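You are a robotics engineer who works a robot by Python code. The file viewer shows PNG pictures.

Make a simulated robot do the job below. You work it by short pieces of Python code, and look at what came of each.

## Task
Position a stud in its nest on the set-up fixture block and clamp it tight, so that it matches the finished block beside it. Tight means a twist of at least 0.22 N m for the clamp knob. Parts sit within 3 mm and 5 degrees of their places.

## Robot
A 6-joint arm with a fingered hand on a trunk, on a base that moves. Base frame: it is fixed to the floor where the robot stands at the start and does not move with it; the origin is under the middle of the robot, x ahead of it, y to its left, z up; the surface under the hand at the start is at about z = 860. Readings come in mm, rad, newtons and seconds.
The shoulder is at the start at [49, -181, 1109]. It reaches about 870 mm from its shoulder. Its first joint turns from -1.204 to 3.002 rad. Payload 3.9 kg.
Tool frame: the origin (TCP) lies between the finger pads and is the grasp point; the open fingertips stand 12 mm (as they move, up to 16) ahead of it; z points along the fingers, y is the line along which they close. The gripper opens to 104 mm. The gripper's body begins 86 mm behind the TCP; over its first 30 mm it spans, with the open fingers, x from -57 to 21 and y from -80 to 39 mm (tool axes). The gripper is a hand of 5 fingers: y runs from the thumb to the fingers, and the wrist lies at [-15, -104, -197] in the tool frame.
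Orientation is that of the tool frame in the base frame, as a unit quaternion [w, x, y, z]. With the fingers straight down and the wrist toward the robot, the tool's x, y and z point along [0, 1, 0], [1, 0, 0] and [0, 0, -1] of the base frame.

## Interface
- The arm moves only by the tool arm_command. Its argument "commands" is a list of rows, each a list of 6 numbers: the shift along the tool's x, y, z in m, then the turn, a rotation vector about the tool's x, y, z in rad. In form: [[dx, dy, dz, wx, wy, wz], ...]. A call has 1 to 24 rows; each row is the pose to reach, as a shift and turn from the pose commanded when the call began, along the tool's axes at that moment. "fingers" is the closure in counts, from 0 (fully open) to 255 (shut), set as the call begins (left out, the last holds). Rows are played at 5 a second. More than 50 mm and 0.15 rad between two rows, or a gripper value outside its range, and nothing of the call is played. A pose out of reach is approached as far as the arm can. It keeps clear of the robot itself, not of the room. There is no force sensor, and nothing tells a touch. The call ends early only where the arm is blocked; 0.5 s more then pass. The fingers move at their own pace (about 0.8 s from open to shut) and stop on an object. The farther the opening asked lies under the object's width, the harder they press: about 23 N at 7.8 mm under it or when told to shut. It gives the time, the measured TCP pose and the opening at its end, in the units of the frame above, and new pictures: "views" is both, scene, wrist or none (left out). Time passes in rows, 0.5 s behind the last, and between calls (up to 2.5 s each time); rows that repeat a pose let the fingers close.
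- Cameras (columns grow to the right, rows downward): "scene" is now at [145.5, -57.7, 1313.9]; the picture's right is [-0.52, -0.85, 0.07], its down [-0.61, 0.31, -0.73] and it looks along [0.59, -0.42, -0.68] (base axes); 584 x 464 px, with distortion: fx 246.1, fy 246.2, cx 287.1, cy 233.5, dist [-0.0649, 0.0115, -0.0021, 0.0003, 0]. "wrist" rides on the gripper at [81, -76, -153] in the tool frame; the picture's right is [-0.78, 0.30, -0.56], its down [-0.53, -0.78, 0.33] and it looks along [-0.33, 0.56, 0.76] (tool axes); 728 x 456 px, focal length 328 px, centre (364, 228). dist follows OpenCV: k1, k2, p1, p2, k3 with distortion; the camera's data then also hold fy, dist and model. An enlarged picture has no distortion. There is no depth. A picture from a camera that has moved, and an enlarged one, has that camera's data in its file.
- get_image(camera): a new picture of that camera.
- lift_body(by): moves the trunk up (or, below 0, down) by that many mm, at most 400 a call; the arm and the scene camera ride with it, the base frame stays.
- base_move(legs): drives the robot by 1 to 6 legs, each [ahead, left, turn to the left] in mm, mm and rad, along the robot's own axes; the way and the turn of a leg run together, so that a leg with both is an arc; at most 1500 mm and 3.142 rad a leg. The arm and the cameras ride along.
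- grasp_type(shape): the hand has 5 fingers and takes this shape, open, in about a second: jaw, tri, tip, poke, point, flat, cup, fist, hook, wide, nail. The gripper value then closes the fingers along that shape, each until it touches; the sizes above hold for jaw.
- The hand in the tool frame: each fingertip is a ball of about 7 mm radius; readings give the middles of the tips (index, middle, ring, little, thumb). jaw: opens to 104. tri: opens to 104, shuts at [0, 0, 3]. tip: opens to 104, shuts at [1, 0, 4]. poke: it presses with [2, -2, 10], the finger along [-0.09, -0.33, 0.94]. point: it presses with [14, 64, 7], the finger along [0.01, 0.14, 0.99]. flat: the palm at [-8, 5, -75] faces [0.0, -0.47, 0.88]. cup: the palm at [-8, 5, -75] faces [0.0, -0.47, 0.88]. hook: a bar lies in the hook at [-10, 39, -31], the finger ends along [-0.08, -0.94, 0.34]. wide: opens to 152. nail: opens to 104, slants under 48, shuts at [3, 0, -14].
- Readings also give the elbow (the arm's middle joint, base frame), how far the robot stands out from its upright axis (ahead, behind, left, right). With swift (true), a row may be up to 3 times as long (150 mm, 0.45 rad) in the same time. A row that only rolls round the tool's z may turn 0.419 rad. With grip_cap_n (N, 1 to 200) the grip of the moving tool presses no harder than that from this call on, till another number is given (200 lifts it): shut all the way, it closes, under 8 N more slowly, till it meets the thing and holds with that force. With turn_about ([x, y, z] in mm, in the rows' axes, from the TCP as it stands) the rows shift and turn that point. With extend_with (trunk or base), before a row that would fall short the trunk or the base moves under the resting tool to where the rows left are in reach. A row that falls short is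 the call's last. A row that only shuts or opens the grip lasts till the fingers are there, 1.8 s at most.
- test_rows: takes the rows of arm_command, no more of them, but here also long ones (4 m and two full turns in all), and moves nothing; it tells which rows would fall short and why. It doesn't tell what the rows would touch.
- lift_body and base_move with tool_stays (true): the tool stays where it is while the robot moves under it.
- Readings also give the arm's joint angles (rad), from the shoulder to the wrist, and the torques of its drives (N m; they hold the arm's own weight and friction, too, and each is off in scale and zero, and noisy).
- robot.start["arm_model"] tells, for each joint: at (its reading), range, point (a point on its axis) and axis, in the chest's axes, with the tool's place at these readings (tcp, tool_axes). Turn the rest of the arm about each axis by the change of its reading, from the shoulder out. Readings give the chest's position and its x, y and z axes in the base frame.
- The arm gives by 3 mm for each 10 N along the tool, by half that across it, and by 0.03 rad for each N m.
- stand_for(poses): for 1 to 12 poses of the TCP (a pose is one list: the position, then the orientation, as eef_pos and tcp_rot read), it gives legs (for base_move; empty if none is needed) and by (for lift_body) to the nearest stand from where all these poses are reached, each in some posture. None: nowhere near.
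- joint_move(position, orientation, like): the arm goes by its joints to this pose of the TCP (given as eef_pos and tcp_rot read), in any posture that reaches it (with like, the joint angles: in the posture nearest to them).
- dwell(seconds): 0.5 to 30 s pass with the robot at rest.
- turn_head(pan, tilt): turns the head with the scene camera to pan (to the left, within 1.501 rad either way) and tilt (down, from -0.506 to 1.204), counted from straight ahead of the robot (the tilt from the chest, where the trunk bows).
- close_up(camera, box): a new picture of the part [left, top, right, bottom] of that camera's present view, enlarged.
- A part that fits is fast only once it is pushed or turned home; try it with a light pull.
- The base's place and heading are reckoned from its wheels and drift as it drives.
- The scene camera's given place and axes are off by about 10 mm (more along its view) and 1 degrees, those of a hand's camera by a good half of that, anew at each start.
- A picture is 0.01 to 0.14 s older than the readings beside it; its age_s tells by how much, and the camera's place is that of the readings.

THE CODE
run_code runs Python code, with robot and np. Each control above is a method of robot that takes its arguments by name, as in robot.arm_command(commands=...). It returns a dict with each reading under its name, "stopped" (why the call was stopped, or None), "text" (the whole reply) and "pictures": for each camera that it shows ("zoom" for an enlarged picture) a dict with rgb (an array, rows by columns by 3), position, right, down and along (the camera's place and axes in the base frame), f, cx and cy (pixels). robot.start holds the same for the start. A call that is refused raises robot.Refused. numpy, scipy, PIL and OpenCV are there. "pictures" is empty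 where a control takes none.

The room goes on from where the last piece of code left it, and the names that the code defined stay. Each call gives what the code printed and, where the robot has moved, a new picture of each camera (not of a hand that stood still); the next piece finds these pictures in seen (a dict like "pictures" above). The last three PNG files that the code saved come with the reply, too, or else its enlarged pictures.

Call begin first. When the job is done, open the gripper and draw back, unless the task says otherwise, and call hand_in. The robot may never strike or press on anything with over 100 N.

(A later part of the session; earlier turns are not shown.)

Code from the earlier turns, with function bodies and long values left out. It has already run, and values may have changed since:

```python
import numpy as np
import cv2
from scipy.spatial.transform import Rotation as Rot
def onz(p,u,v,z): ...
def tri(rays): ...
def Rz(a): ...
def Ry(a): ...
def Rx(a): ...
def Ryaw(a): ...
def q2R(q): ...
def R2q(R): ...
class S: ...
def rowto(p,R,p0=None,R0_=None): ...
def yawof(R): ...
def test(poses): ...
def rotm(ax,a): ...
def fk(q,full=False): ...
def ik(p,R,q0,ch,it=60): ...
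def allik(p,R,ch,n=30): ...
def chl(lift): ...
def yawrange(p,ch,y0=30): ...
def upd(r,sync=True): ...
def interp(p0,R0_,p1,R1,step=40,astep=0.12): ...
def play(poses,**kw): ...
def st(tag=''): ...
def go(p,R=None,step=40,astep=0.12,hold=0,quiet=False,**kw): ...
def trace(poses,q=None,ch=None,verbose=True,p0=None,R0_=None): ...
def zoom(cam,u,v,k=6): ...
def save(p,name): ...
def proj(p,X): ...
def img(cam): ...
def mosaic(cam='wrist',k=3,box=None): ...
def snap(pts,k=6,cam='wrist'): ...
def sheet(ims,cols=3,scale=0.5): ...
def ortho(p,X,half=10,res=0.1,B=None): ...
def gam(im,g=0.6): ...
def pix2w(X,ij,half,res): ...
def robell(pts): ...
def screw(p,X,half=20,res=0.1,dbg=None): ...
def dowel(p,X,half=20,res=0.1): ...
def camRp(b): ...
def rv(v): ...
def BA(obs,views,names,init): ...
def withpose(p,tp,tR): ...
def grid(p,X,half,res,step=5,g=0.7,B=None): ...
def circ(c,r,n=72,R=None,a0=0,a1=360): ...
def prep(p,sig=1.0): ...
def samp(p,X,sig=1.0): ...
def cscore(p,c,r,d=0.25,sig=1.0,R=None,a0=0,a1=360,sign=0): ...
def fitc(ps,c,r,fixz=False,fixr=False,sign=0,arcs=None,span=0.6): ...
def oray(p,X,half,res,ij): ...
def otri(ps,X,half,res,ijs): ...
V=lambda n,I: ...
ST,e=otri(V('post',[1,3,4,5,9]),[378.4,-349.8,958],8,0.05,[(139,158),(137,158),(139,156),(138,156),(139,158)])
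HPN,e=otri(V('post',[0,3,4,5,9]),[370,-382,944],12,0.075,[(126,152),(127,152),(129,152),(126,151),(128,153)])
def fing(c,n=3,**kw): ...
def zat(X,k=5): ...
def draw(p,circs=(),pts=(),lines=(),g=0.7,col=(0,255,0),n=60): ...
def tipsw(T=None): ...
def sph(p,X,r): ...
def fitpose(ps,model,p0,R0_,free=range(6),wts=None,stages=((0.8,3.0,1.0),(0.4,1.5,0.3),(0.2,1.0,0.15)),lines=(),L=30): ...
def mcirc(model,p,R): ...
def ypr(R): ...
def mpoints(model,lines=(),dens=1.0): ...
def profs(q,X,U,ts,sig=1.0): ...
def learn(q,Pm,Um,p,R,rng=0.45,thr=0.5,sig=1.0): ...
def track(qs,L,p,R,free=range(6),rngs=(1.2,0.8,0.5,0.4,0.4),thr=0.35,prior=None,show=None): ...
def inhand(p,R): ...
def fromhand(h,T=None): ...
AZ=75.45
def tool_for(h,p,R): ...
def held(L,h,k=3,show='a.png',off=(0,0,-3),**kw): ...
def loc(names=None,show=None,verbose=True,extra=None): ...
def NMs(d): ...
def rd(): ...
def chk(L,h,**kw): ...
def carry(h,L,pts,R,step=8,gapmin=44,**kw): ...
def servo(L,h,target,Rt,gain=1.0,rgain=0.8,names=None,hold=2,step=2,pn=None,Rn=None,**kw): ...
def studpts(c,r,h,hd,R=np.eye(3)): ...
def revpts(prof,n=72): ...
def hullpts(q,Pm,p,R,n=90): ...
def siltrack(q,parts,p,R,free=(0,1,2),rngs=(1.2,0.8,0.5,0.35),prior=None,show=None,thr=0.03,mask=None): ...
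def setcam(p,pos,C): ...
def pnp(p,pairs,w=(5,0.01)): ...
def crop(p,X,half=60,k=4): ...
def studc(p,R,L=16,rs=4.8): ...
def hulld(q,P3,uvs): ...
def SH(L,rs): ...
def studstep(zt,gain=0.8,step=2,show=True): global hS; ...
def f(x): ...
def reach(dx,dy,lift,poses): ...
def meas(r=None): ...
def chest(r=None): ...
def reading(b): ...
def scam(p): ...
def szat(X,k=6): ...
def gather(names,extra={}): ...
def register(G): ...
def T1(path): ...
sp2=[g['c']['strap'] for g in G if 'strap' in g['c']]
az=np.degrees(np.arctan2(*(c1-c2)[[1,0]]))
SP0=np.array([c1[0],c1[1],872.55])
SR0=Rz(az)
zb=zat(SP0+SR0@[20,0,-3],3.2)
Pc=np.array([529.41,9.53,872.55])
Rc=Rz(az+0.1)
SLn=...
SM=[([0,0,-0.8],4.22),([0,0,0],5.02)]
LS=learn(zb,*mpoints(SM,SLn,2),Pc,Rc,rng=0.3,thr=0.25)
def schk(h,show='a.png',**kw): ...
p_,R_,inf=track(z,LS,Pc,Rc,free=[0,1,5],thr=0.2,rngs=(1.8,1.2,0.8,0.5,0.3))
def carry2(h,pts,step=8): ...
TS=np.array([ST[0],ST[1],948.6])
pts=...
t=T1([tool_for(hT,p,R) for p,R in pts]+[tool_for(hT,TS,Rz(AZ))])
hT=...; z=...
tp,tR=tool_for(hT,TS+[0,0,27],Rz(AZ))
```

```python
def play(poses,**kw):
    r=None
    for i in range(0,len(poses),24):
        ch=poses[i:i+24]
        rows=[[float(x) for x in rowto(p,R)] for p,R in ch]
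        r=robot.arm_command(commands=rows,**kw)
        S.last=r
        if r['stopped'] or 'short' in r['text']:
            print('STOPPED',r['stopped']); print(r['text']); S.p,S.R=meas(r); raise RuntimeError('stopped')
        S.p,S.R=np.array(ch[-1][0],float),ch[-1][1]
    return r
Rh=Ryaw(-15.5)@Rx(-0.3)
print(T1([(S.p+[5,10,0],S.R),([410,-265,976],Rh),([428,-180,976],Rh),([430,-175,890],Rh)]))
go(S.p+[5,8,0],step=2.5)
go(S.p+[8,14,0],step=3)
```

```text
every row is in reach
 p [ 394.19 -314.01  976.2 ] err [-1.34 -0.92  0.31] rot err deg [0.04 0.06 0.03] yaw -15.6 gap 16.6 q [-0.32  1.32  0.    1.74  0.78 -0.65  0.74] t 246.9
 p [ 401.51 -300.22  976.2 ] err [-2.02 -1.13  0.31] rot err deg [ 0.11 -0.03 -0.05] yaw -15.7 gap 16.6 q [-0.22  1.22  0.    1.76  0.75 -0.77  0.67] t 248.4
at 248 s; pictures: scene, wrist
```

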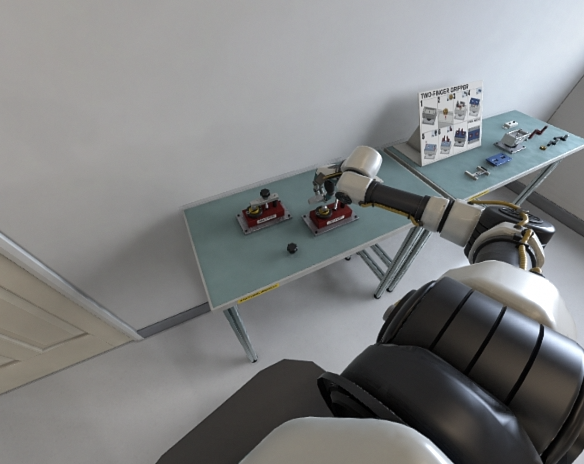

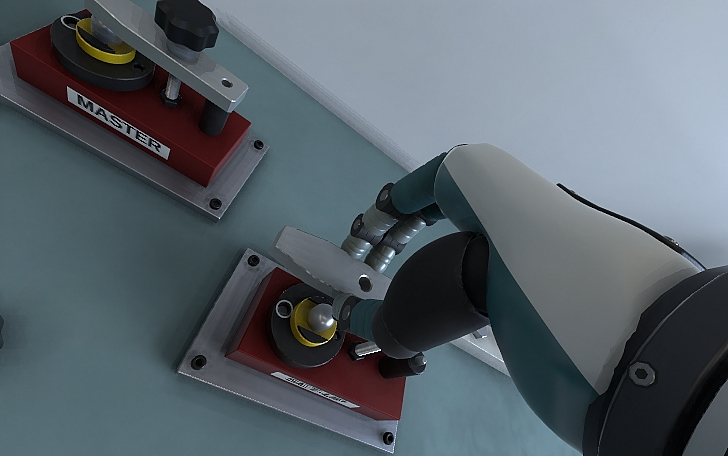

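```python
go([428,-180,976],Rh,step=8);go([430,-175,886],Rh,step=8)
rd();pn,Rn,hT2,z=schk(hT)
def smin(q):
    a,B,pts,axs=fk(q,True);return np.linalg.svd(np.vstack([np.cross(axs,a-pts).T/300,axs.T]))[1][-1]
ch0=chest()
for bx,by,lift in [(-100,0,0),(-100,50,0),(-100,100,0),(-150,0,0),(-150,50,0),(-150,100,0),(-180,50,0),(-150,50,30)]:
    ch=(ch0[0]+[bx+53.7,by-242.3,lift],ch0[1])
    q,e=ik([378.5,-348.7,968],Ryaw(0),[0.2,0.5,0,1.9,0.4,-1.4,0.2],ch);out={}
    for sg in (-1,1):
        qq=q.copy()
        for y in range(0,sg*150,sg*10):
            q2,e=ik([378.5,-348.7,968],Ryaw(y),qq,ch,20)
            if e>2e-3 or np.abs(q2-qq).max()>0.5: break
            qq=q2;out[y]=(round(smin(qq),2),round(qq[1],2))
    ks=sorted(out)
    qk,ek=ik([360,-138,885],Ryaw(20),q,ch);qs,es=ik([430,-175,886],Rh,q,ch)
    print(bx,by,lift,ks[0],ks[-1],[(k,float(out[k][0]),float(out[k][1])) for k in ks if k%30==0],'knob',qk,round(ek,3),'now',qs,round(es,3))
```

```text
p [ 424.82 -182.46  977.1 ] err [-3.18 -2.46  1.1 ] rot err deg [ 0.04 -0.03  0.19] yaw -15.3 gap 16.6 q [ 0.14  0.69  0.    1.9   0.45 -1.37  0.46] t 251.9
 p [ 428.83 -174.97  887.2 ] err [-1.17  0.03  1.2 ] rot err deg [0.13 0.04 0.28] yaw -15.2 gap 16.5 q [ 0.1   0.52  0.    1.71  0.3  -1.17  0.36] t 254.7
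part [ 424.96 -178.51  886.82] [74.81  1.74 -0.67] (425, 653, 0.029) in hand [-4.26 -2.1  -0.46] moved [ 0.67 -0.41 -0.16] [-0.64  1.07  0.98]
-100 0 0 -100 90 [(-90, 0.48, 0.04), (-60, 0.43, 0.1), (-30, 0.35, 0.27), (0, 0.3, 0.52), (30, 0.3, 0.69), (60, 0.31, 0.67), (90, 0.28, 0.55)] knob [ 0.11 -0.21  0.    1.91  0.02 -1.4  -0.39] 0.0 now [ 0.27 -0.23  0.    1.6  -0.4  -1.23  0.27] 0.0
-100 50 0 -100 90 [(-90, 0.45, 0.17), (-60, 0.41, 0.26), (-30, 0.33, 0.46), (0, 0.28, 0.71), (30, 0.28, 0.82), (60, 0.28, 0.75), (90, 0.23, 0.61)] knob [ 0.1  -0.02  0.    1.93  0.19 -1.41 -0.33] 0.0 now [ 0.27 -0.09  0.    1.62 -0.26 -1.26  0.26] 0.0
-100 100 0 -110 90 [(-90, 0.42, 0.29), (-60, 0.38, 0.41), (-30, 0.31, 0.63), (0, 0.26, 0.85), (30, 0.25, 0.91), (60, 0.24, 0.8), (90, 0.15, 0.64)] knob [ 0.08  0.18  0.    1.92  0.37 -1.37 -0.26] 0.0 now [ 0.27  0.05  0.    1.63 -0.12 -1.26  0.27] 0.0
-150 0 0 -110 90 [(-90, 0.42, 0.03), (-60, 0.47, 0.08), (-30, 0.42, 0.22), (0, 0.38, 0.41), (30, 0.36, 0.54), (60, 0.31, 0.54), (90, 0.2, 0.44)] knob [ 0.25 -0.18  0.    1.72  0.05 -1.36 -0.36] 0.0 now [ 0.42 -0.2   0.    1.38 -0.39 -1.18  0.33] 0.0
-150 50 0 -130 90 [(-120, 0.29, 0.13), (-90, 0.4, 0.14), (-60, 0.44, 0.21), (-30, 0.41, 0.37), (0, 0.36, 0.55), (30, 0.33, 0.65), (60, 0.26, 0.6), (90, 0.11, 0.49)] knob [ 0.24 -0.02  0.    1.74  0.2  -1.37 -0.33] 0.0 now [ 0.42 -0.08  0.    1.41 -0.26 -1.19  0.3 ] 0.0
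-150 100 0 -140 70 [(-120, 0.25, 0.21), (-90, 0.37, 0.24), (-60, 0.41, 0.34), (-30, 0.38, 0.5), (0, 0.34, 0.66), (30, 0.28, 0.72), (60, 0.19, 0.64)] knob [ 0.24  0.14  0.    1.73  0.35 -1.35 -0.31] 0.0 now [ 0.42  0.04  0.    1.41 -0.13 -1.19  0.27] 0.0
-180 50 0 -130 70 [(-120, 0.2, 0.11), (-90, 0.35, 0.13), (-60, 0.42, 0.19), (-30, 0.43, 0.32), (0, 0.39, 0.48), (30, 0.32, 0.57), (60, 0.21, 0.53)] knob [ 0.33 -0.01  0.    1.62  0.2  -1.33 -0.34] 0.0 now [ 0.51 -0.07  0.    1.25 -0.26 -1.14  0.32] 0.0
-150 50 30 -140 90 [(-120, 0.27, 0.12), (-90, 0.39, 0.14), (-60, 0.44, 0.21), (-30, 0.42, 0.35), (0, 0.39, 0.52), (30, 0.33, 0.61), (60, 0.24, 0.58), (90, 0.04, 0.46)] knob [ 0.22 -0.02  0.    1.67  0.2  -1.28 -0.35] 0.0 now [ 0.4  -0.07  0.    1.33 -0.26 -1.1   0.32] 0.0
at 255 s; pictures: scene, wrist, a.png
```

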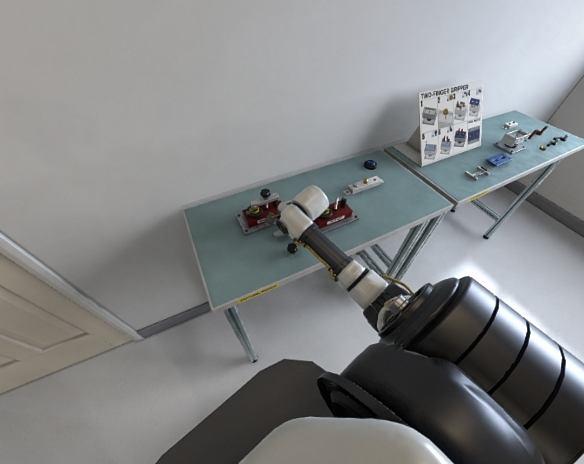

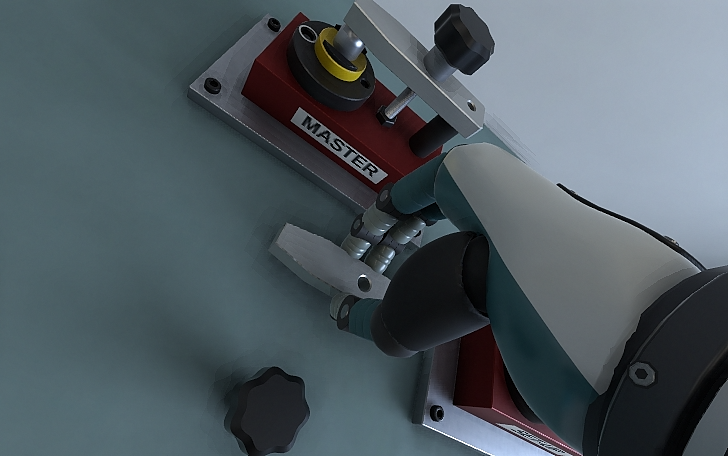

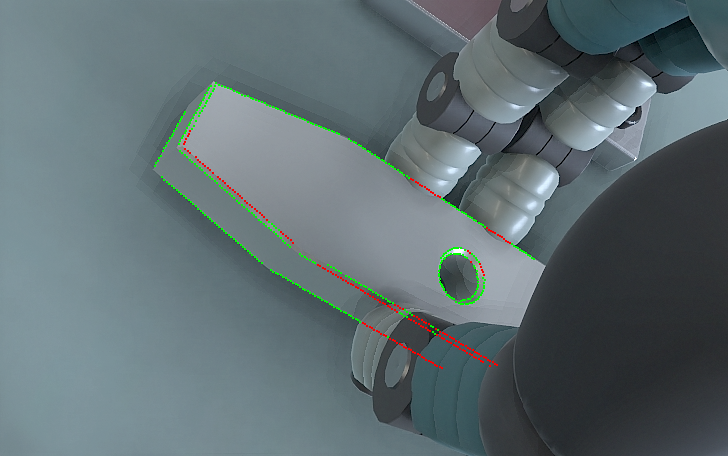

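```python
r=upd(robot.base_move(legs=[[-87,-172,0]],tool_stays=True));print(r['text'])
r=robot.turn_head(pan=-0.6,tilt=0.8);S.last=r
rd();pn,Rn,hT2,z=schk(hT2)
G2=[gather(['s1','m1','m2'],{})]
go([428,-180,930],Rh,step=8,hold=1);G2.append(gather(['s1','m1','m2'],{}))
go([428,-180,977],Rh,step=8,hold=1);G2.append(gather(['s1','m1','m2'],{}))
go([410,-265,977],Rh,step=8,hold=1);G2.append(gather(['s1','s3','m1','m3','m4'],{}))
save(sheet(sum([g['dbg'] for g in G2],[]),10,1),'b.png')
register(G2)
```

```text
clock: 259.2
eef_pos: [427.2, -168.9, 886.5]
tcp_rot: [0.002, 0.794, 0.608, 0.001]
finger_gap: 16.4
shape: tri
fingertips: [[9.3, 14.9, 4.9], [-9.0, 15.8, 3.7], [-24.9, -5.9, -65.8], [-35.9, -6.2, -70.4], [0.2, -18.3, 2.9]]
joint angles: [0.387, -0.035, 0.0, 1.466, -0.209, -1.218, 0.278]
joint torques: [14.63, 0.43, -0.52, 7.24, -0.94, 0.73, -0.06]
elbow: [25.3, -93.3, 1020.0]
trunk travel left (down, up): [-418.0, 39.0]
robot x, y, heading: [-136.4, 73.1, 0.0]
stands out: [619.0, 309.0, 286.0, 310.0]
chest position: [-167.0, 70.7, 1315.7]
chest axes: [[1.0, 0.0019, -0.0062], [-0.0018, 1.0, 0.0017], [0.0062, -0.0017, 1.0]]
head pan, tilt: [-0.702, 0.85]
part [ 424.01 -176.38  887.34] [76.35  5.92 -1.7 ] (390, 653, 0.038) in hand [-4.78 -1.75 -0.76] moved [-0.52  0.35 -0.29] [ 4.35  0.13 -1.57]
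 p [ 426.83 -179.47  931.8 ] err [-1.17  0.53  1.8 ] rot err deg [-0.03  0.06  0.28] yaw -15.2 gap 16.4 q [ 0.43 -0.02  0.    1.56 -0.18 -1.35  0.25] t 262.3
 p [ 426.52 -179.87  975.7 ] err [-1.48  0.13 -1.3 ] rot err deg [-0.03  0.06  0.28] yaw -15.2 gap 16.4 q [ 0.48 -0.02  0.    1.64 -0.18 -1.48  0.23] t 264.0
 p [ 408.07 -267.13  978.7 ] err [-1.93 -2.13  1.7 ] rot err deg [0.13 0.04 0.28] yaw -15.2 gap 16.4 q [ 0.43  0.25  0.    1.69  0.08 -1.48  0.26] t 266.6
shift [1.02 2.12 0.15] turn deg 0.03677868948528441 res [0.   0.14 0.12 0.02 0.06 0.06 0.06 0.07 0.07 0.06 0.05 0.05 0.03] [[-1.16 -0.16  0.52 -0.03 -0.27  0.04]
 [ 0.01  0.13 -0.45 -0.04  0.17  0.01]
 [ 0.02  0.23  0.58  0.05 -0.14 -0.03]
 [ 0.96 -0.2  -0.2  -0.28  0.05 -0.08]]
at 267 s; pictures: scene, wrist, a.png, b.png
```

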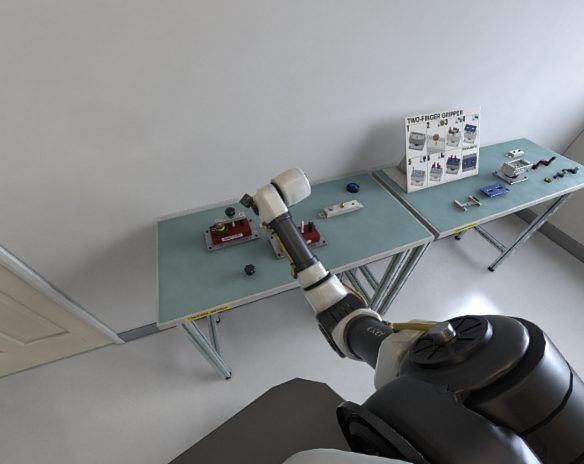

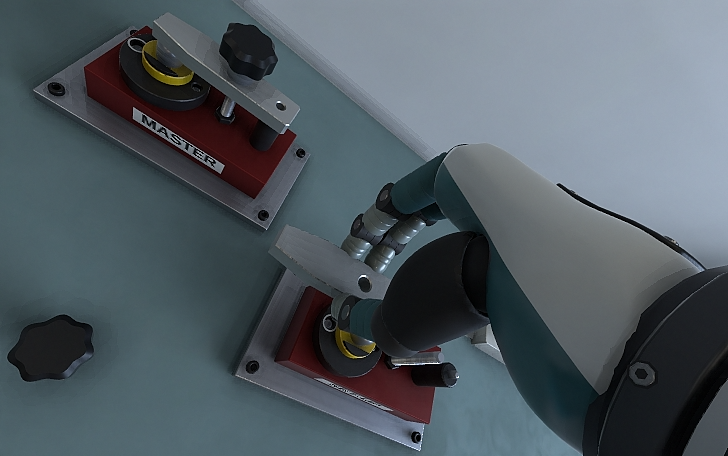

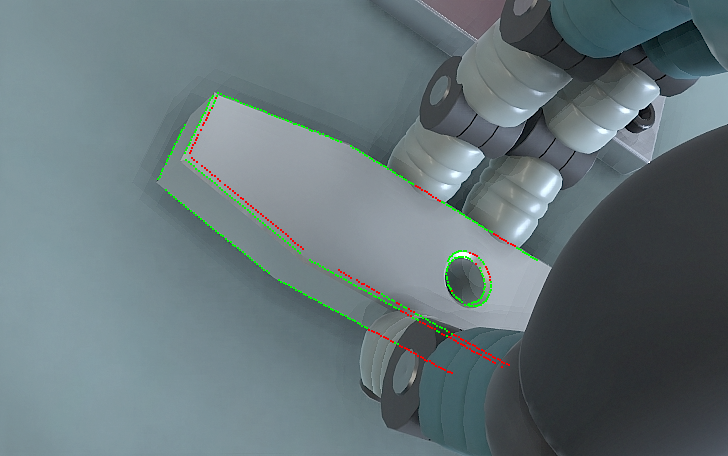

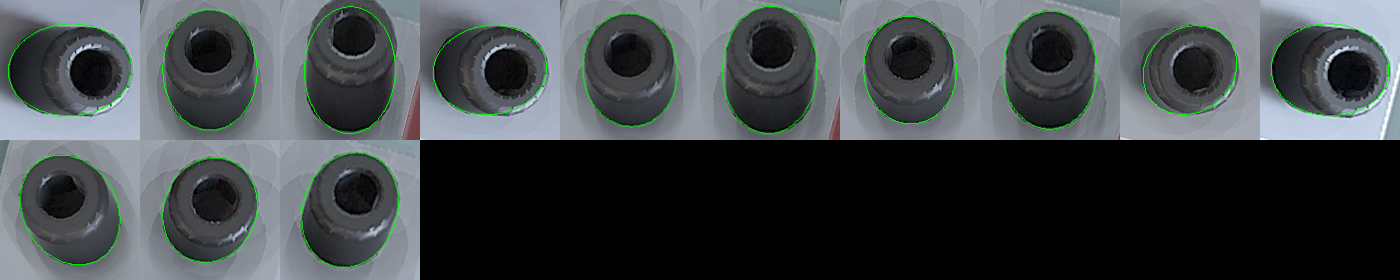

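```python
Rh=Ryaw(-15.3)@Rx(-0.5)
tp=np.r_[TS[:2],976]-Rh@np.array([-4.9,-2.1,-0.8])
print(T1([(tp,Rh),(tp-[0,0,28],Rh)]))
go(tp,Rh,step=8,hold=3)
LMT=['s1','s2','s3','m3','m4']
loc(LMT,show='c.png')
pn,Rn=fromhand(hT2)
za=zat(pn+Rn@[40,0,-4],6);zb_=zat(pn+Rn@[8,0,-4],6)
save(cv2.resize(gam(za['rgb'],0.9),None,fx=2,fy=2,interpolation=cv2.INTER_CUBIC),'a.png');save(cv2.resize(gam(zb_['rgb'],0.9),None,fx=2,fy=2,interpolation=cv2.INTER_CUBIC),'b.png')
```

```text
every row is in reach
 p [ 380.81 -345.18  976.36] err [-1.01 -0.61  1.14] rot err deg [0.02 0.25 0.12] yaw -15.2 gap 16.0 q [ 0.32  0.54  0.    1.72  0.35 -1.4   0.32] t 269.5
loc [ 380.44 -345.02  976.26] -cmd [-1.38 -0.46  1.04] rot-cmd [0.09 0.21 0.06] -read [-0.31  0.41  0.57] {'s1': 0.07, 's2': 0.05, 'm3': 0.04, 'm4': 0.02}
at 270 s; pictures: scene, wrist, c.png, a.png, b.png
```

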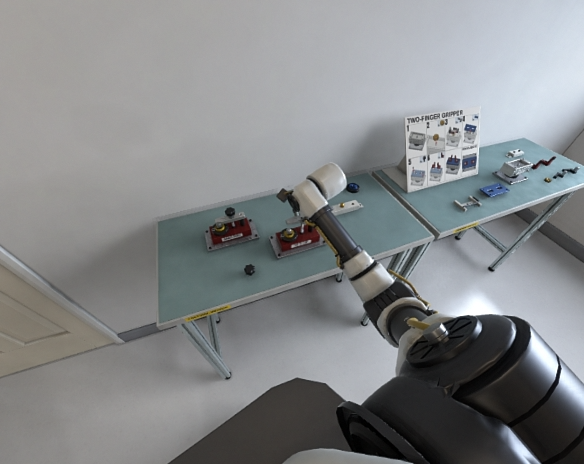

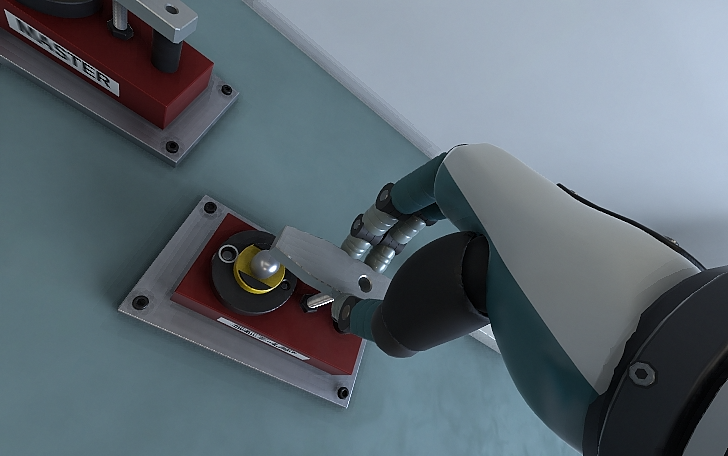

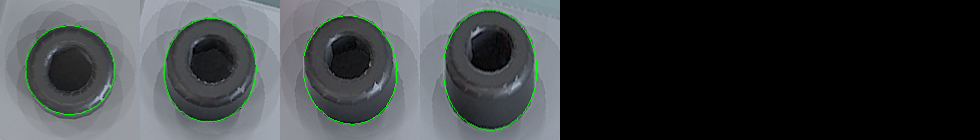

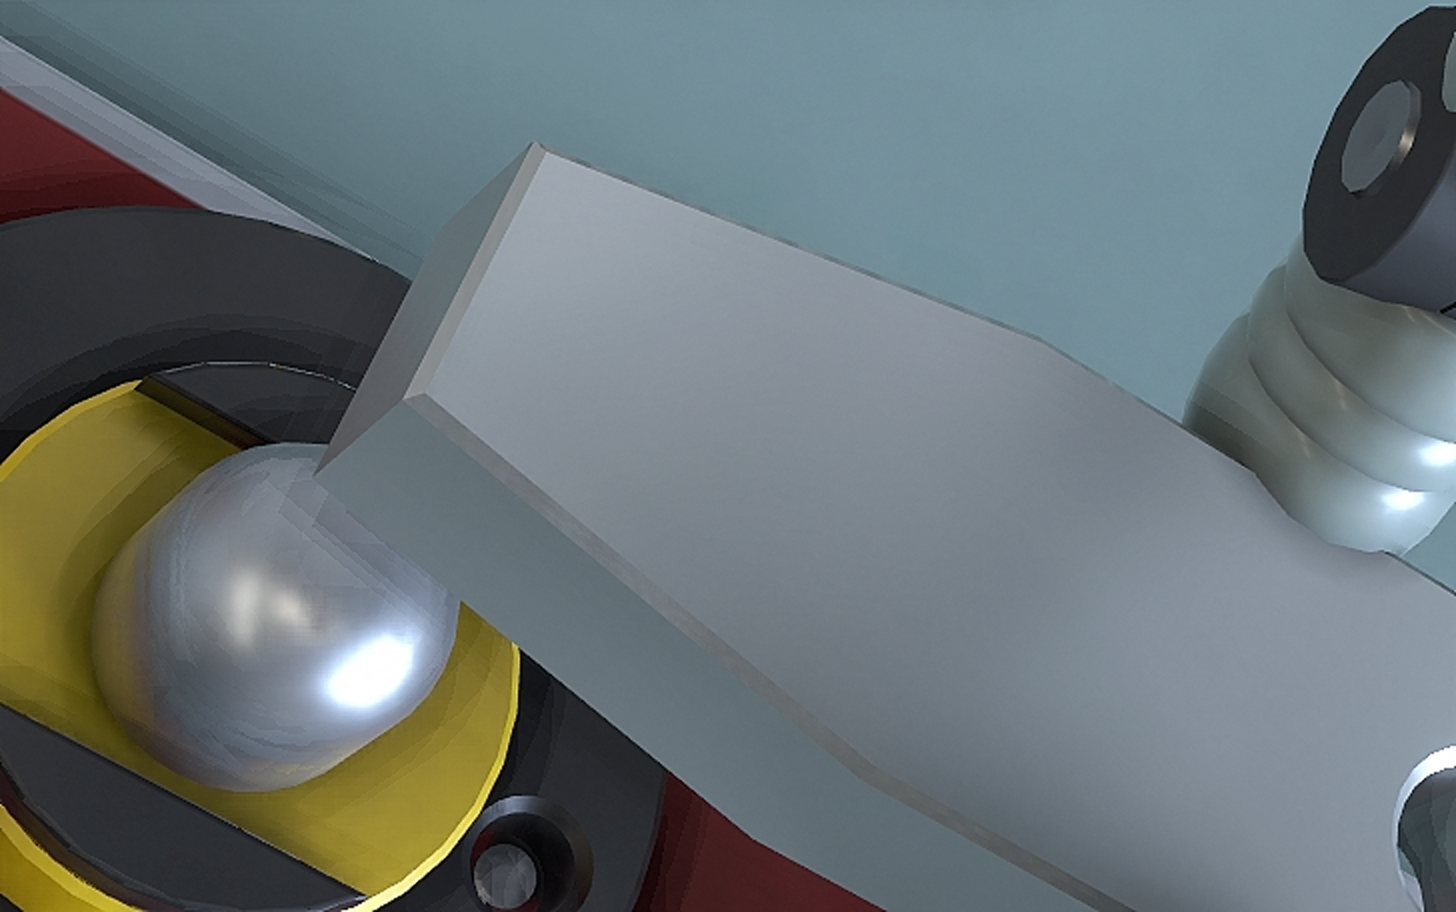

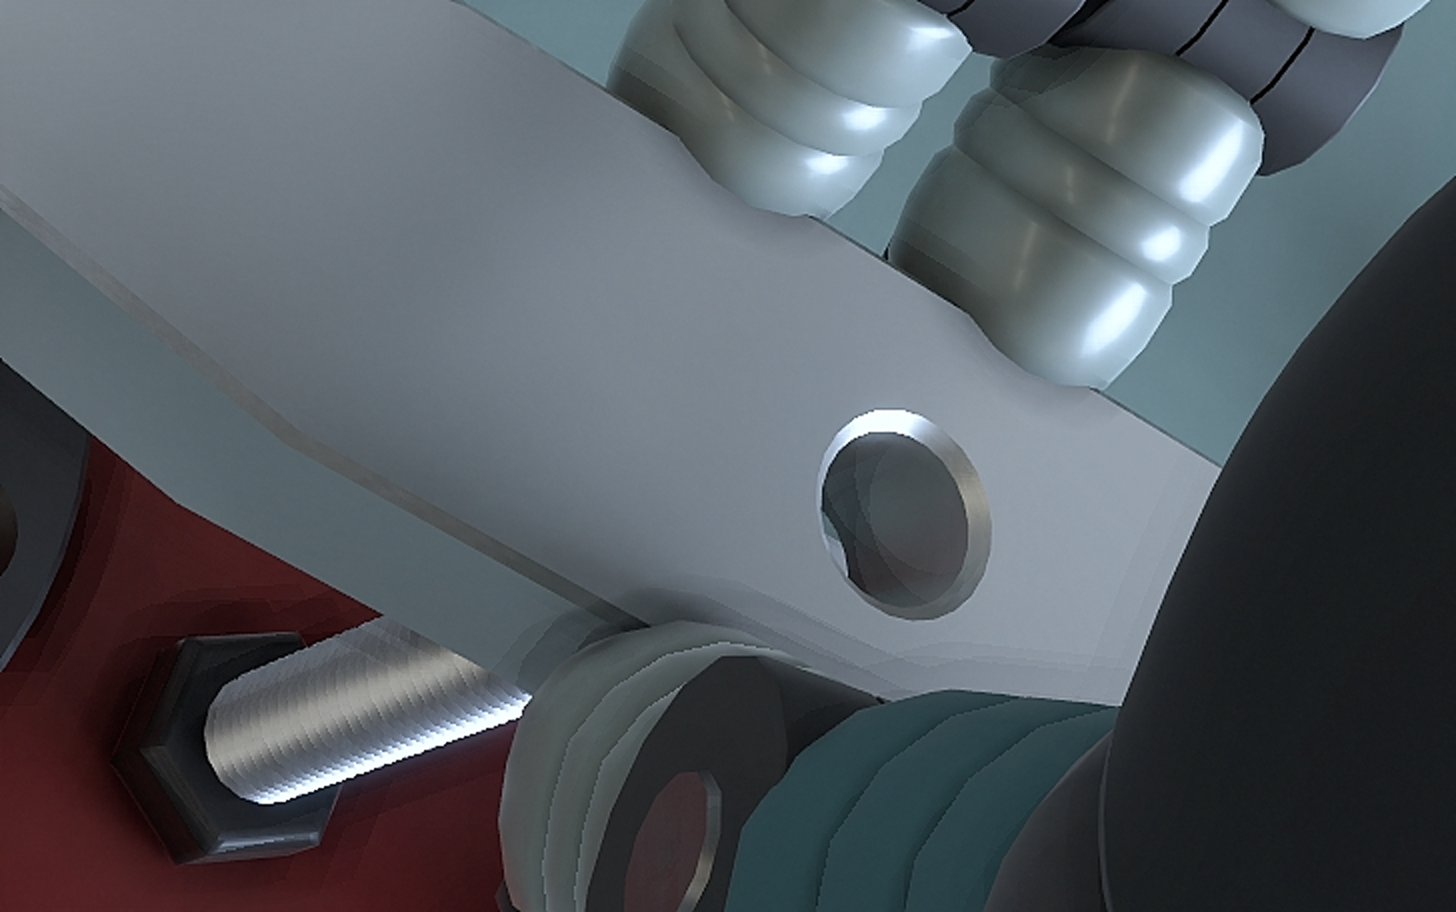

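```python
SLn=[([8,11.28,0],[29,11.28,0],[0,1,0]),([12,11.88,-.6],[29,11.88,-.6],[0,1,0]),([19,-11.88,-0.6],[29,-11.88,-0.6],[0,-1,0]),([-14,-11.88,-0.6],[-9,-11.88,-0.6],[0,-1,0]),([31,11.07,0],[53.3,6.55,0],[.2,.98,0]),([31,11.68,-.6],[53.8,7.06,-.6],[.2,.98,0]),([31,-11.68,-.6],[53.8,-7.06,-.6],[.2,-.98,0]),([53.97,-6,0],[53.97,6,0],[1,0,0]),([54.57,-6,-.6],[54.57,6,-.6],[1,0,0]),([12,11.88,-11.4],[29,11.88,-11.4],[0,1,0]),([31,11.68,-11.4],[53.8,7.06,-11.4],[.2,.98,0]),([54.57,-6,-11.4],[54.57,6,-11.4],[1,0,0])]
LSg=(*mpoints(SM,SLn,2),None)
def msfit(qs,p,R,rolls=(-5,-2.5,0,2.5,5),show=None):
    out=[]
    for ro in rolls:
        p_,R_,inf=track(qs,LSg,p,R@Rx(ro),thr=0.12,rngs=(0.7,0.4,0.25,0.2,0.15))
        out.append((inf[0],p_,R_,inf))
    out.sort(key=lambda t:-t[0])
    for o in out[:4]: print('   ',o[1],ypr(o[2]),o[3])
    if show: track(qs,LSg,out[0][1],out[0][2],thr=0.12,rngs=(0.15,),show=show)
    return out[0][1],out[0][2]
print('table',Pc,ypr(Rc));msfit([zb],Pc,Rc)
pn,Rn=fromhand(hT2);Rn=Rz(ypr(Rn)[0])
p_,R_,inf=track([za,zb_],LSg,pn,Rn,free=[0,1,2,5],thr=0.12,rngs=(1.5,1,0.6,0.4));print(p_,ypr(R_),inf)
pn,Rn=msfit([za,zb_],p_,R_,show='a.png')
hT=inhand(pn,Rn);print(hT[0],'err',pn-TS)
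```

```text
table [529.41   9.53 872.55] [50.96  0.    0.  ]
    [529.47   9.13 871.98] [50.74  0.19  0.29] (508, 511, 0.008)
    [529.47   9.13 871.97] [50.73  0.2   0.29] (508, 511, 0.009)
    [529.47   9.12 871.95] [50.71  0.24  0.31] (508, 511, 0.008)
    [529.47   9.12 871.94] [50.71  0.25  0.3 ] (508, 511, 0.008)
[ 377.54 -349.55  975.98] [76.14  0.    0.  ] (500, 1022, 0.053)
    [ 377.45 -349.46  976.11] [76.37  1.36 -0.65] (731, 1022, 0.009)
    [ 377.45 -349.46  976.1 ] [76.36  1.38 -0.64] (730, 1022, 0.008)
    [ 377.46 -349.46  976.11] [76.37  1.36 -0.64] (729, 1022, 0.009)
    [ 377.45 -349.46  976.11] [76.37  1.38 -0.64] (729, 1022, 0.008)
[-5.06 -1.72  0.13] err [-1.05 -0.72 27.51]
at 270 s; pictures: a.png
```

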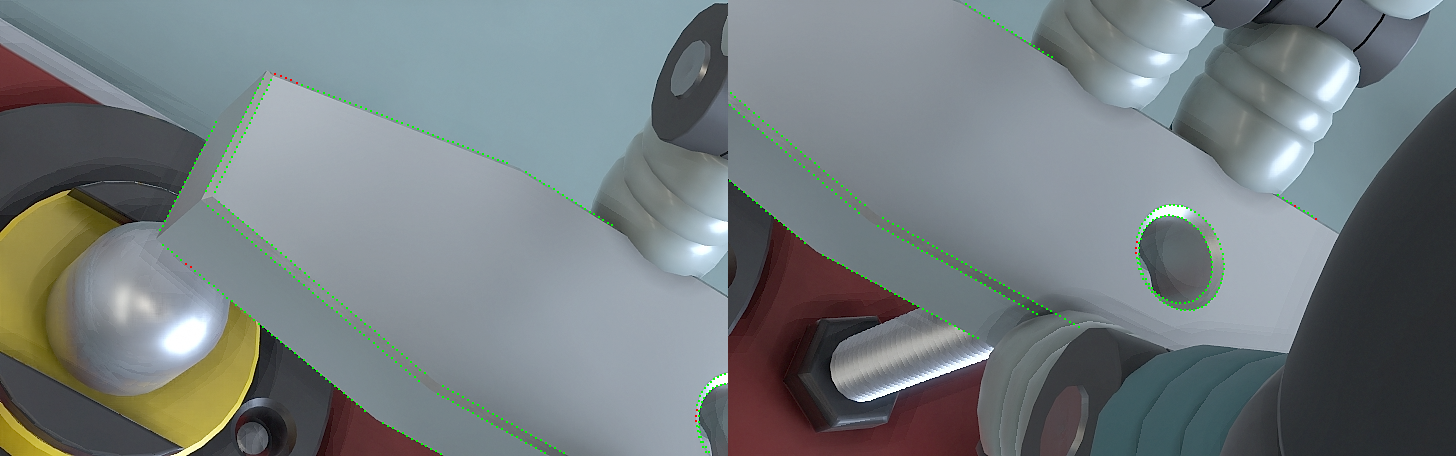

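```python
for q in (sp2[3],sp2[2]):
    p_,R_,inf=track([q],LSg,SP0,SR0,thr=0.12,rngs=(0.5,0.3,0.25));print(p_-SP0,ypr(R_),inf)
def strapchk(h,show='a.png'):
    loc(LMT);pn,Rn=fromhand(h)
    qs=[zat(pn+Rn@[40,0,-4],6),zat(pn+Rn@[8,0,-4],6)]
    best=None
    for ro,rg in ((0,(0.3,0.2,0.15)),(0,(1.2,0.7,0.4,0.25,0.15)),(2.5,(0.7,0.4,0.25,0.15)),(-2.5,(0.7,0.4,0.25,0.15))):
        o=track(qs,LSg,pn,Rn@Rx(ro),thr=0.12,rngs=rg)
        if best is None or o[2][0]>best[2][0]+5: best=o
    p_,R_,inf=track(qs,LSg,best[0],best[1],thr=0.12,rngs=(0.15,),show=show);h2=inhand(p_,R_)
    print('  bottom of hole err',(p_+R_@[0,0,-12]-ST),'heel err',(p_+R_@[-31.9,0,-12]-HPN),'ang',ypr(R_)-[AZ,0,0],inf,'moved',h2[0]-h[0],np.degrees(Rot.from_matrix(h2[1]@h[1].T).as_rotvec()),S.last['joint torques'])
    return h2
def sstep(h,zbot,gain=0.8,rgain=0.8,step=1.5):
    pn,Rn=fromhand(h);b=pn+Rn@[0,0,-12];dR=rv(rgain*Rot.from_matrix(Rz(AZ)@Rn.T).as_rotvec())
    d=np.r_[ST[:2],zbot]-b;d[:2]*=gain;arm=b-S.T[0]
    go(S.p+d+arm-dR@arm,dR@S.R,step=step,hold=2,quiet=True)
    return strapchk(h)
hT=sstep(hT,962,1.0,1.0);hT=sstep(hT,959.8,0.7,0.6)
```

```text
[-0.11 -0.06  0.36] [51.06 -0.41 -0.18] (468, 511, 0.022)
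[ 0.61  0.21 -1.17] [51.2  -0.87 -0.01] (310, 511, 0.02)
loc [ 381.8  -344.61  973.3 ] -cmd [-1.14 -0.72  0.18] rot-cmd [ 0.28 -0.03 -0.  ] -read [-0.43  0.47 -0.44] {'s1': 0.14, 's2': 0.05, 's3': 0.06, 'm3': 0.05, 'm4': 0.03}
  bottom of hole err [ 0.28 -0.2   3.07] heel err [ 0.15 -0.22 17.05] ang [-0.07 -0.22 -0.2 ] (732, 1022, 0.01) moved [ 0.01 -0.01 -0.02] [0.01 0.   0.01] [12.32, 8.22, -0.58, 6.34, -0.98, 0.72, -0.05]
loc [ 381.58 -345.19  972.27] -cmd [-1.19 -1.47  0.48] rot-cmd [ 0.39 -0.16 -0.03] -read [-0.48  0.02 -0.09] {'s1': 0.03, 's2': 0.07, 's3': 0.02, 'm3': 0.05, 'm4': 0.08}
  bottom of hole err [ 0.06 -0.79  2.05] heel err [-0.06 -0.8  16.03] ang [-0.05 -0.21 -0.19] (735, 1022, 0.01) moved [-0. -0. -0.] [0.01 0.   0.  ] [12.87, 7.85, -0.55, 6.0, -1.06, 0.75, -0.07]
at 271 s; pictures: scene, wrist, a.png
```

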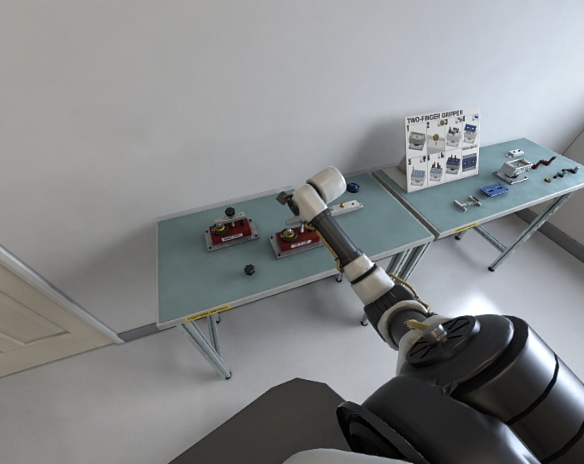

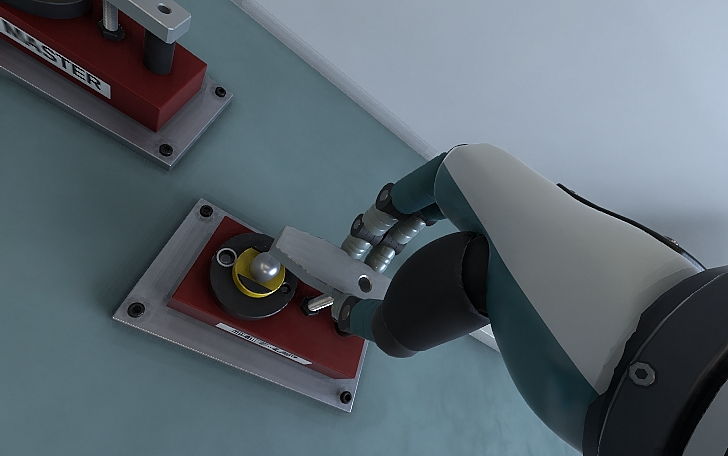

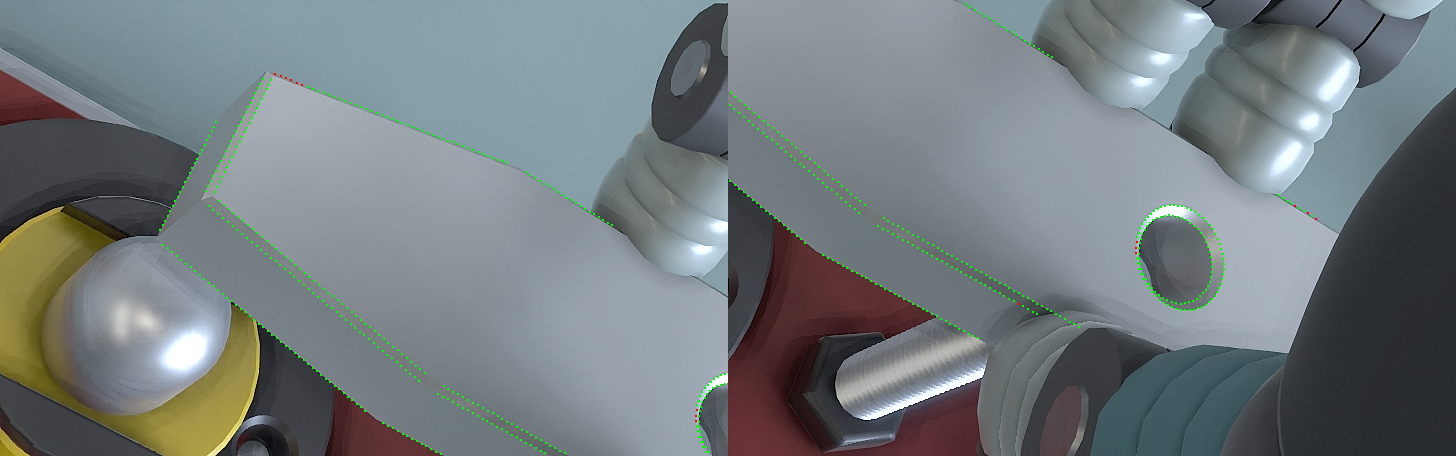

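```python
for zb0 in [958.8,956.5,953.5]:
    h0=hT;hT=sstep(hT,zb0,0.7,0.3,step=1.0)
    pn,Rn=fromhand(hT);e=pn+Rn@[0,0,-12]-ST
    if np.linalg.norm(e[:2])>1.1 or np.abs(hT[0]-h0[0]).max()>0.7: print('pause');break
```

```text
loc [ 381.74 -343.79  971.13] -cmd [-1.01 -0.64  0.64] rot-cmd [ 0.09  0.12 -0.04] -read [-0.62  0.28 -0.98] {'s1': 0.06, 's2': 0.05, 's3': 0.02, 'm3': 0.03, 'm4': 0.06}
  bottom of hole err [0.14 0.53 0.95] heel err [ 0.02  0.52 15.17] ang [-0.05  0.12  0.17] (729, 1022, 0.009) moved [ 0. -0. -0.] [-0.01 -0.01  0.01] [12.8, 8.68, -0.47, 6.02, -0.98, 0.71, -0.02]
loc [ 380.87 -344.02  968.9 ] -cmd [-1.76 -0.48  0.91] rot-cmd [ 0.    0.14 -0.07] -read [-1.08  0.06 -0.3 ] {'s1': 0.06, 's2': 0.05, 's3': 0.01, 'm3': 0.03, 'm4': 0.07}
  bottom of hole err [-0.71  0.29 -1.29] heel err [-0.85  0.28 12.96] ang [-0.08  0.12  0.22] (736, 1022, 0.01) moved [-0.    0.01  0.01] [ 0.01 -0.01  0.01] [12.56, 7.74, -0.48, 6.22, -1.0, 0.71, -0.03]
loc [ 381.59 -344.21  965.08] -cmd [-1.53 -0.45  0.34] rot-cmd [-0.03  0.18 -0.08] -read [-0.57 -0.13 -0.03] {'s1': 0.04, 's2': 0.05, 's3': 0.03, 'm3': 0.05, 'm4': 0.04}
  bottom of hole err [-0.02  0.19 -5.07] heel err [-0.22  0.2   9.15] ang [-0.2   0.12  0.16] (742, 1022, 0.01) moved [ 0.06 -0.04 -0.04] [0.   0.02 0.14] [12.58, 7.77, -0.52, 6.51, -1.0, 0.71, -0.02]
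at 275 s; pictures: scene, wrist, a.png
```

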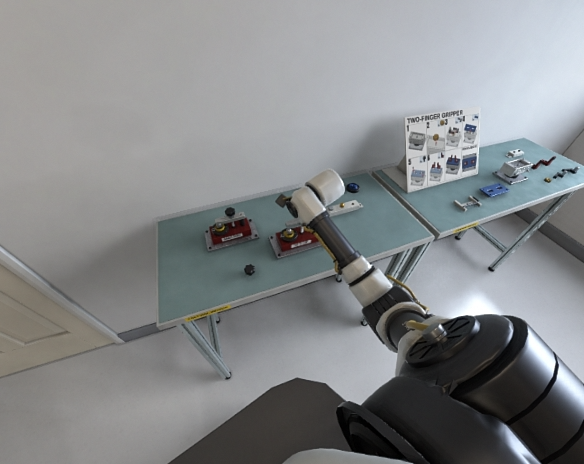

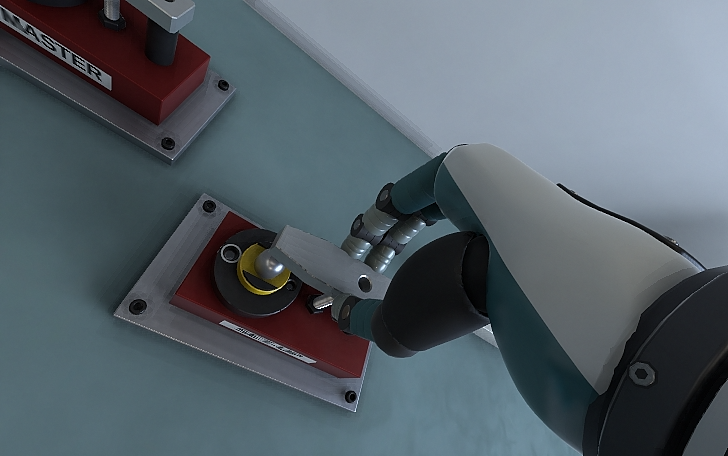

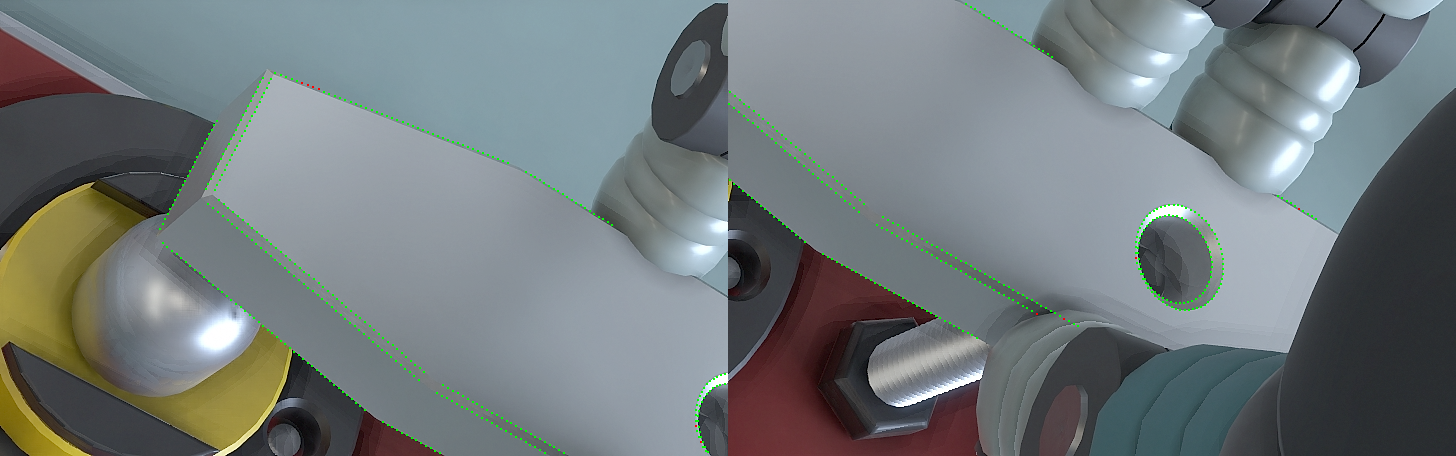

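```python
for zb0 in [949,945,942,939,936.2]:
    h0=hT;hT=sstep(hT,zb0,0.5,0.3,step=1.2)
    pn,Rn=fromhand(hT);e=pn+Rn@[0,0,-12]-ST
    if np.linalg.norm(e[:2])>1.1 or np.abs(hT[0]-h0[0]).max()>0.9 or np.abs(ypr(Rn)-[AZ,0,0]).max()>1.6: print('pause');break
```

```text
loc [ 381.44 -344.59  961.39] -cmd [-1.68 -0.73  0.63] rot-cmd [-0.13  0.19 -0.17] -read [-0.16 -1.04  0.22] {'s1': 0.06, 's2': 0.06, 'm3': 0.05, 'm4': 0.06}
  bottom of hole err [-0.18  0.   -8.78] heel err [-0.58  0.06  5.37] ang [-0.57  0.04  0.05] (728, 1022, 0.01) moved [ 0.16 -0.08  0.02] [0.   0.16 0.34] [13.02, 8.05, -0.54, 5.91, -1.17, 0.71, -0.08]
loc [ 381.38 -344.77  957.18] -cmd [-1.82 -0.91  0.69] rot-cmd [-0.11  0.24 -0.31] -read [-0.16 -0.53  0.02] {'s1': 0.06, 's2': 0.06, 'm3': 0.05, 'm4': 0.06}
  bottom of hole err [ -0.24  -0.08 -12.98] heel err [-0.73 -0.    1.17] ang [-0.74  0.    0.07] (718, 1022, 0.01) moved [ 0.08 -0.03 -0.01] [-0.09 -0.04  0.2 ] [11.83, 8.99, -0.59, 5.75, -1.27, 0.78, -0.1]
loc [ 381.47 -344.75  953.75] -cmd [-1.83 -0.94  0.32] rot-cmd [ 0.12 -0.41 -0.05] -read [ 0.01  0.19 -0.07] {'s1': 0.09, 's2': 0.08, 's3': 0.04, 'm3': 0.04, 'm4': 0.07}
  bottom of hole err [ -0.11  -0.16 -16.31] heel err [-0.54 -0.08 -1.62] ang [-0.63 -0.19  1.13] (678, 1022, 0.01) moved [ 0.14 -0.07 -0.16] [ 0.08 -1.4   0.32] [12.69, 8.08, -0.36, 5.93, -1.24, 0.67, -0.06]
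loc [ 381.42 -344.41  952.18] -cmd [-1.93 -0.62  1.47] rot-cmd [ 0.07 -0.04 -0.24] -read [0.02 0.12 0.12] {'s1': 0.07, 's2': 0.08, 'm3': 0.04, 'm4': 0.07}
  bottom of hole err [ -0.28  -0.23 -17.52] heel err [-0.61 -0.11 -1.23] ang [-0.49  0.91  3.79] (704, 1022, 0.014) moved [ 0.17  0.08 -0.33] [-0.15 -3.01 -0.24] [11.04, 8.98, -0.5, 5.06, -1.36, 0.42, -0.13]
pause
at 280 s; pictures: scene, wrist, a.png
```

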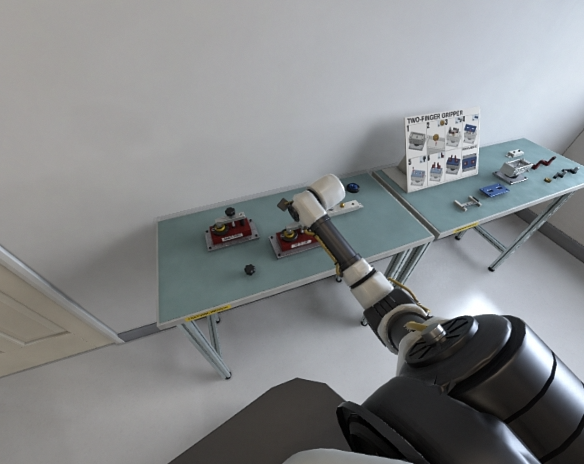

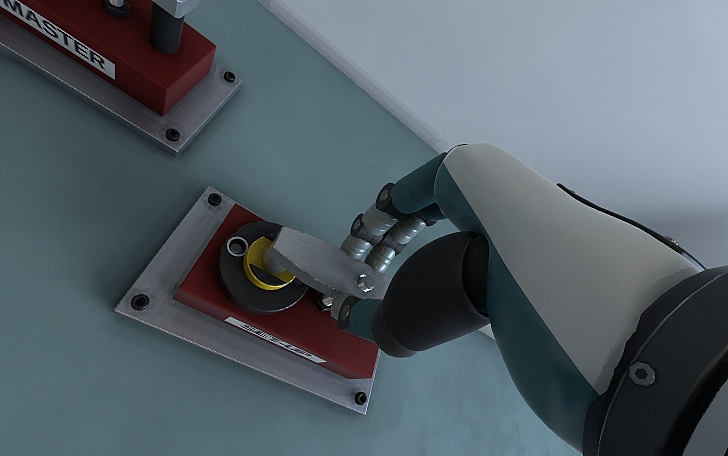

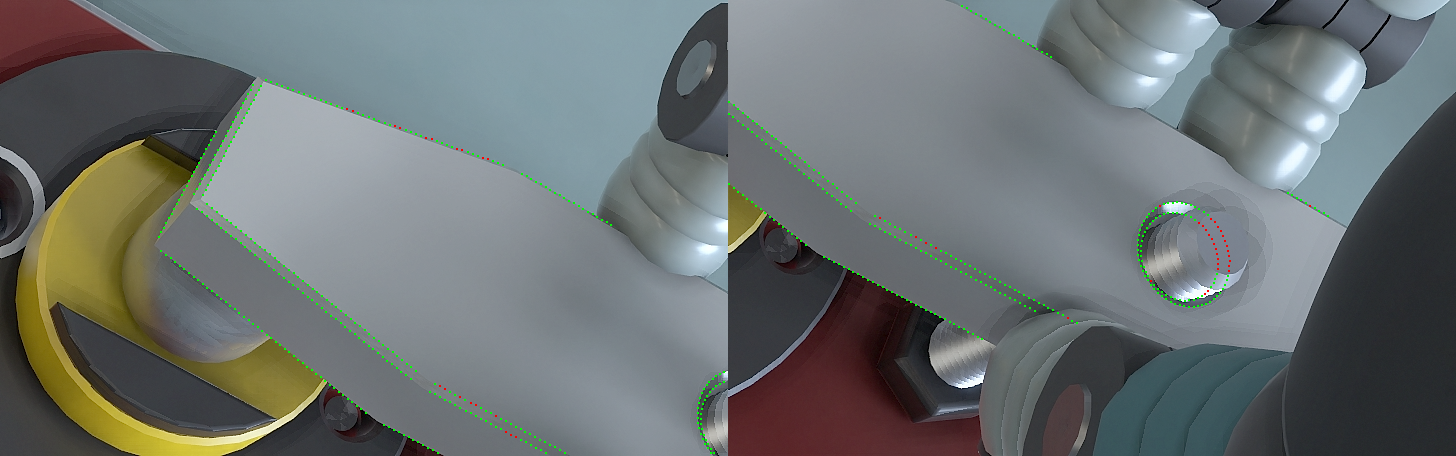

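```python
pn,Rn=fromhand(hT);b=pn+Rn@[0,0,-12];dR=rv(0.5*Rot.from_matrix(Rz(ypr(Rn)[0])@Rn.T).as_rotvec());arm=b-S.T[0]
go(S.p+[0,0,3.5]+arm-dR@arm,dR@S.R,step=1.2,hold=2);hT=strapchk(hT)
zs=szat(HPN);save(gam(zs['rgb']),'c.png')
```

```text
p [ 381.51 -345.18  954.16] err [-1.75 -1.   -0.22] rot err deg [-0.1   0.18 -0.23] yaw -15.8 gap 16.4 q [ 0.28  0.54  0.    1.7   0.36 -1.3   0.34] t 280.8
loc [ 381.18 -345.14  954.27] -cmd [-2.08 -0.97 -0.1 ] rot-cmd [-0.06  0.14 -0.17] -read [0.2  0.12 0.58] {'s1': 0.09, 's2': 0.07, 'm3': 0.04, 'm4': 0.04}
  bottom of hole err [ -0.35  -0.26 -15.78] heel err [-0.67 -0.22 -1.28] ang [-0.42  0.27  0.64] (720, 1022, 0.023) moved [0.06 0.   0.21] [0.04 1.43 0.06] [10.95, 9.43, -0.46, 5.36, -1.58, 0.29, -0.14]
at 281 s; pictures: scene, wrist, a.png, c.png
```

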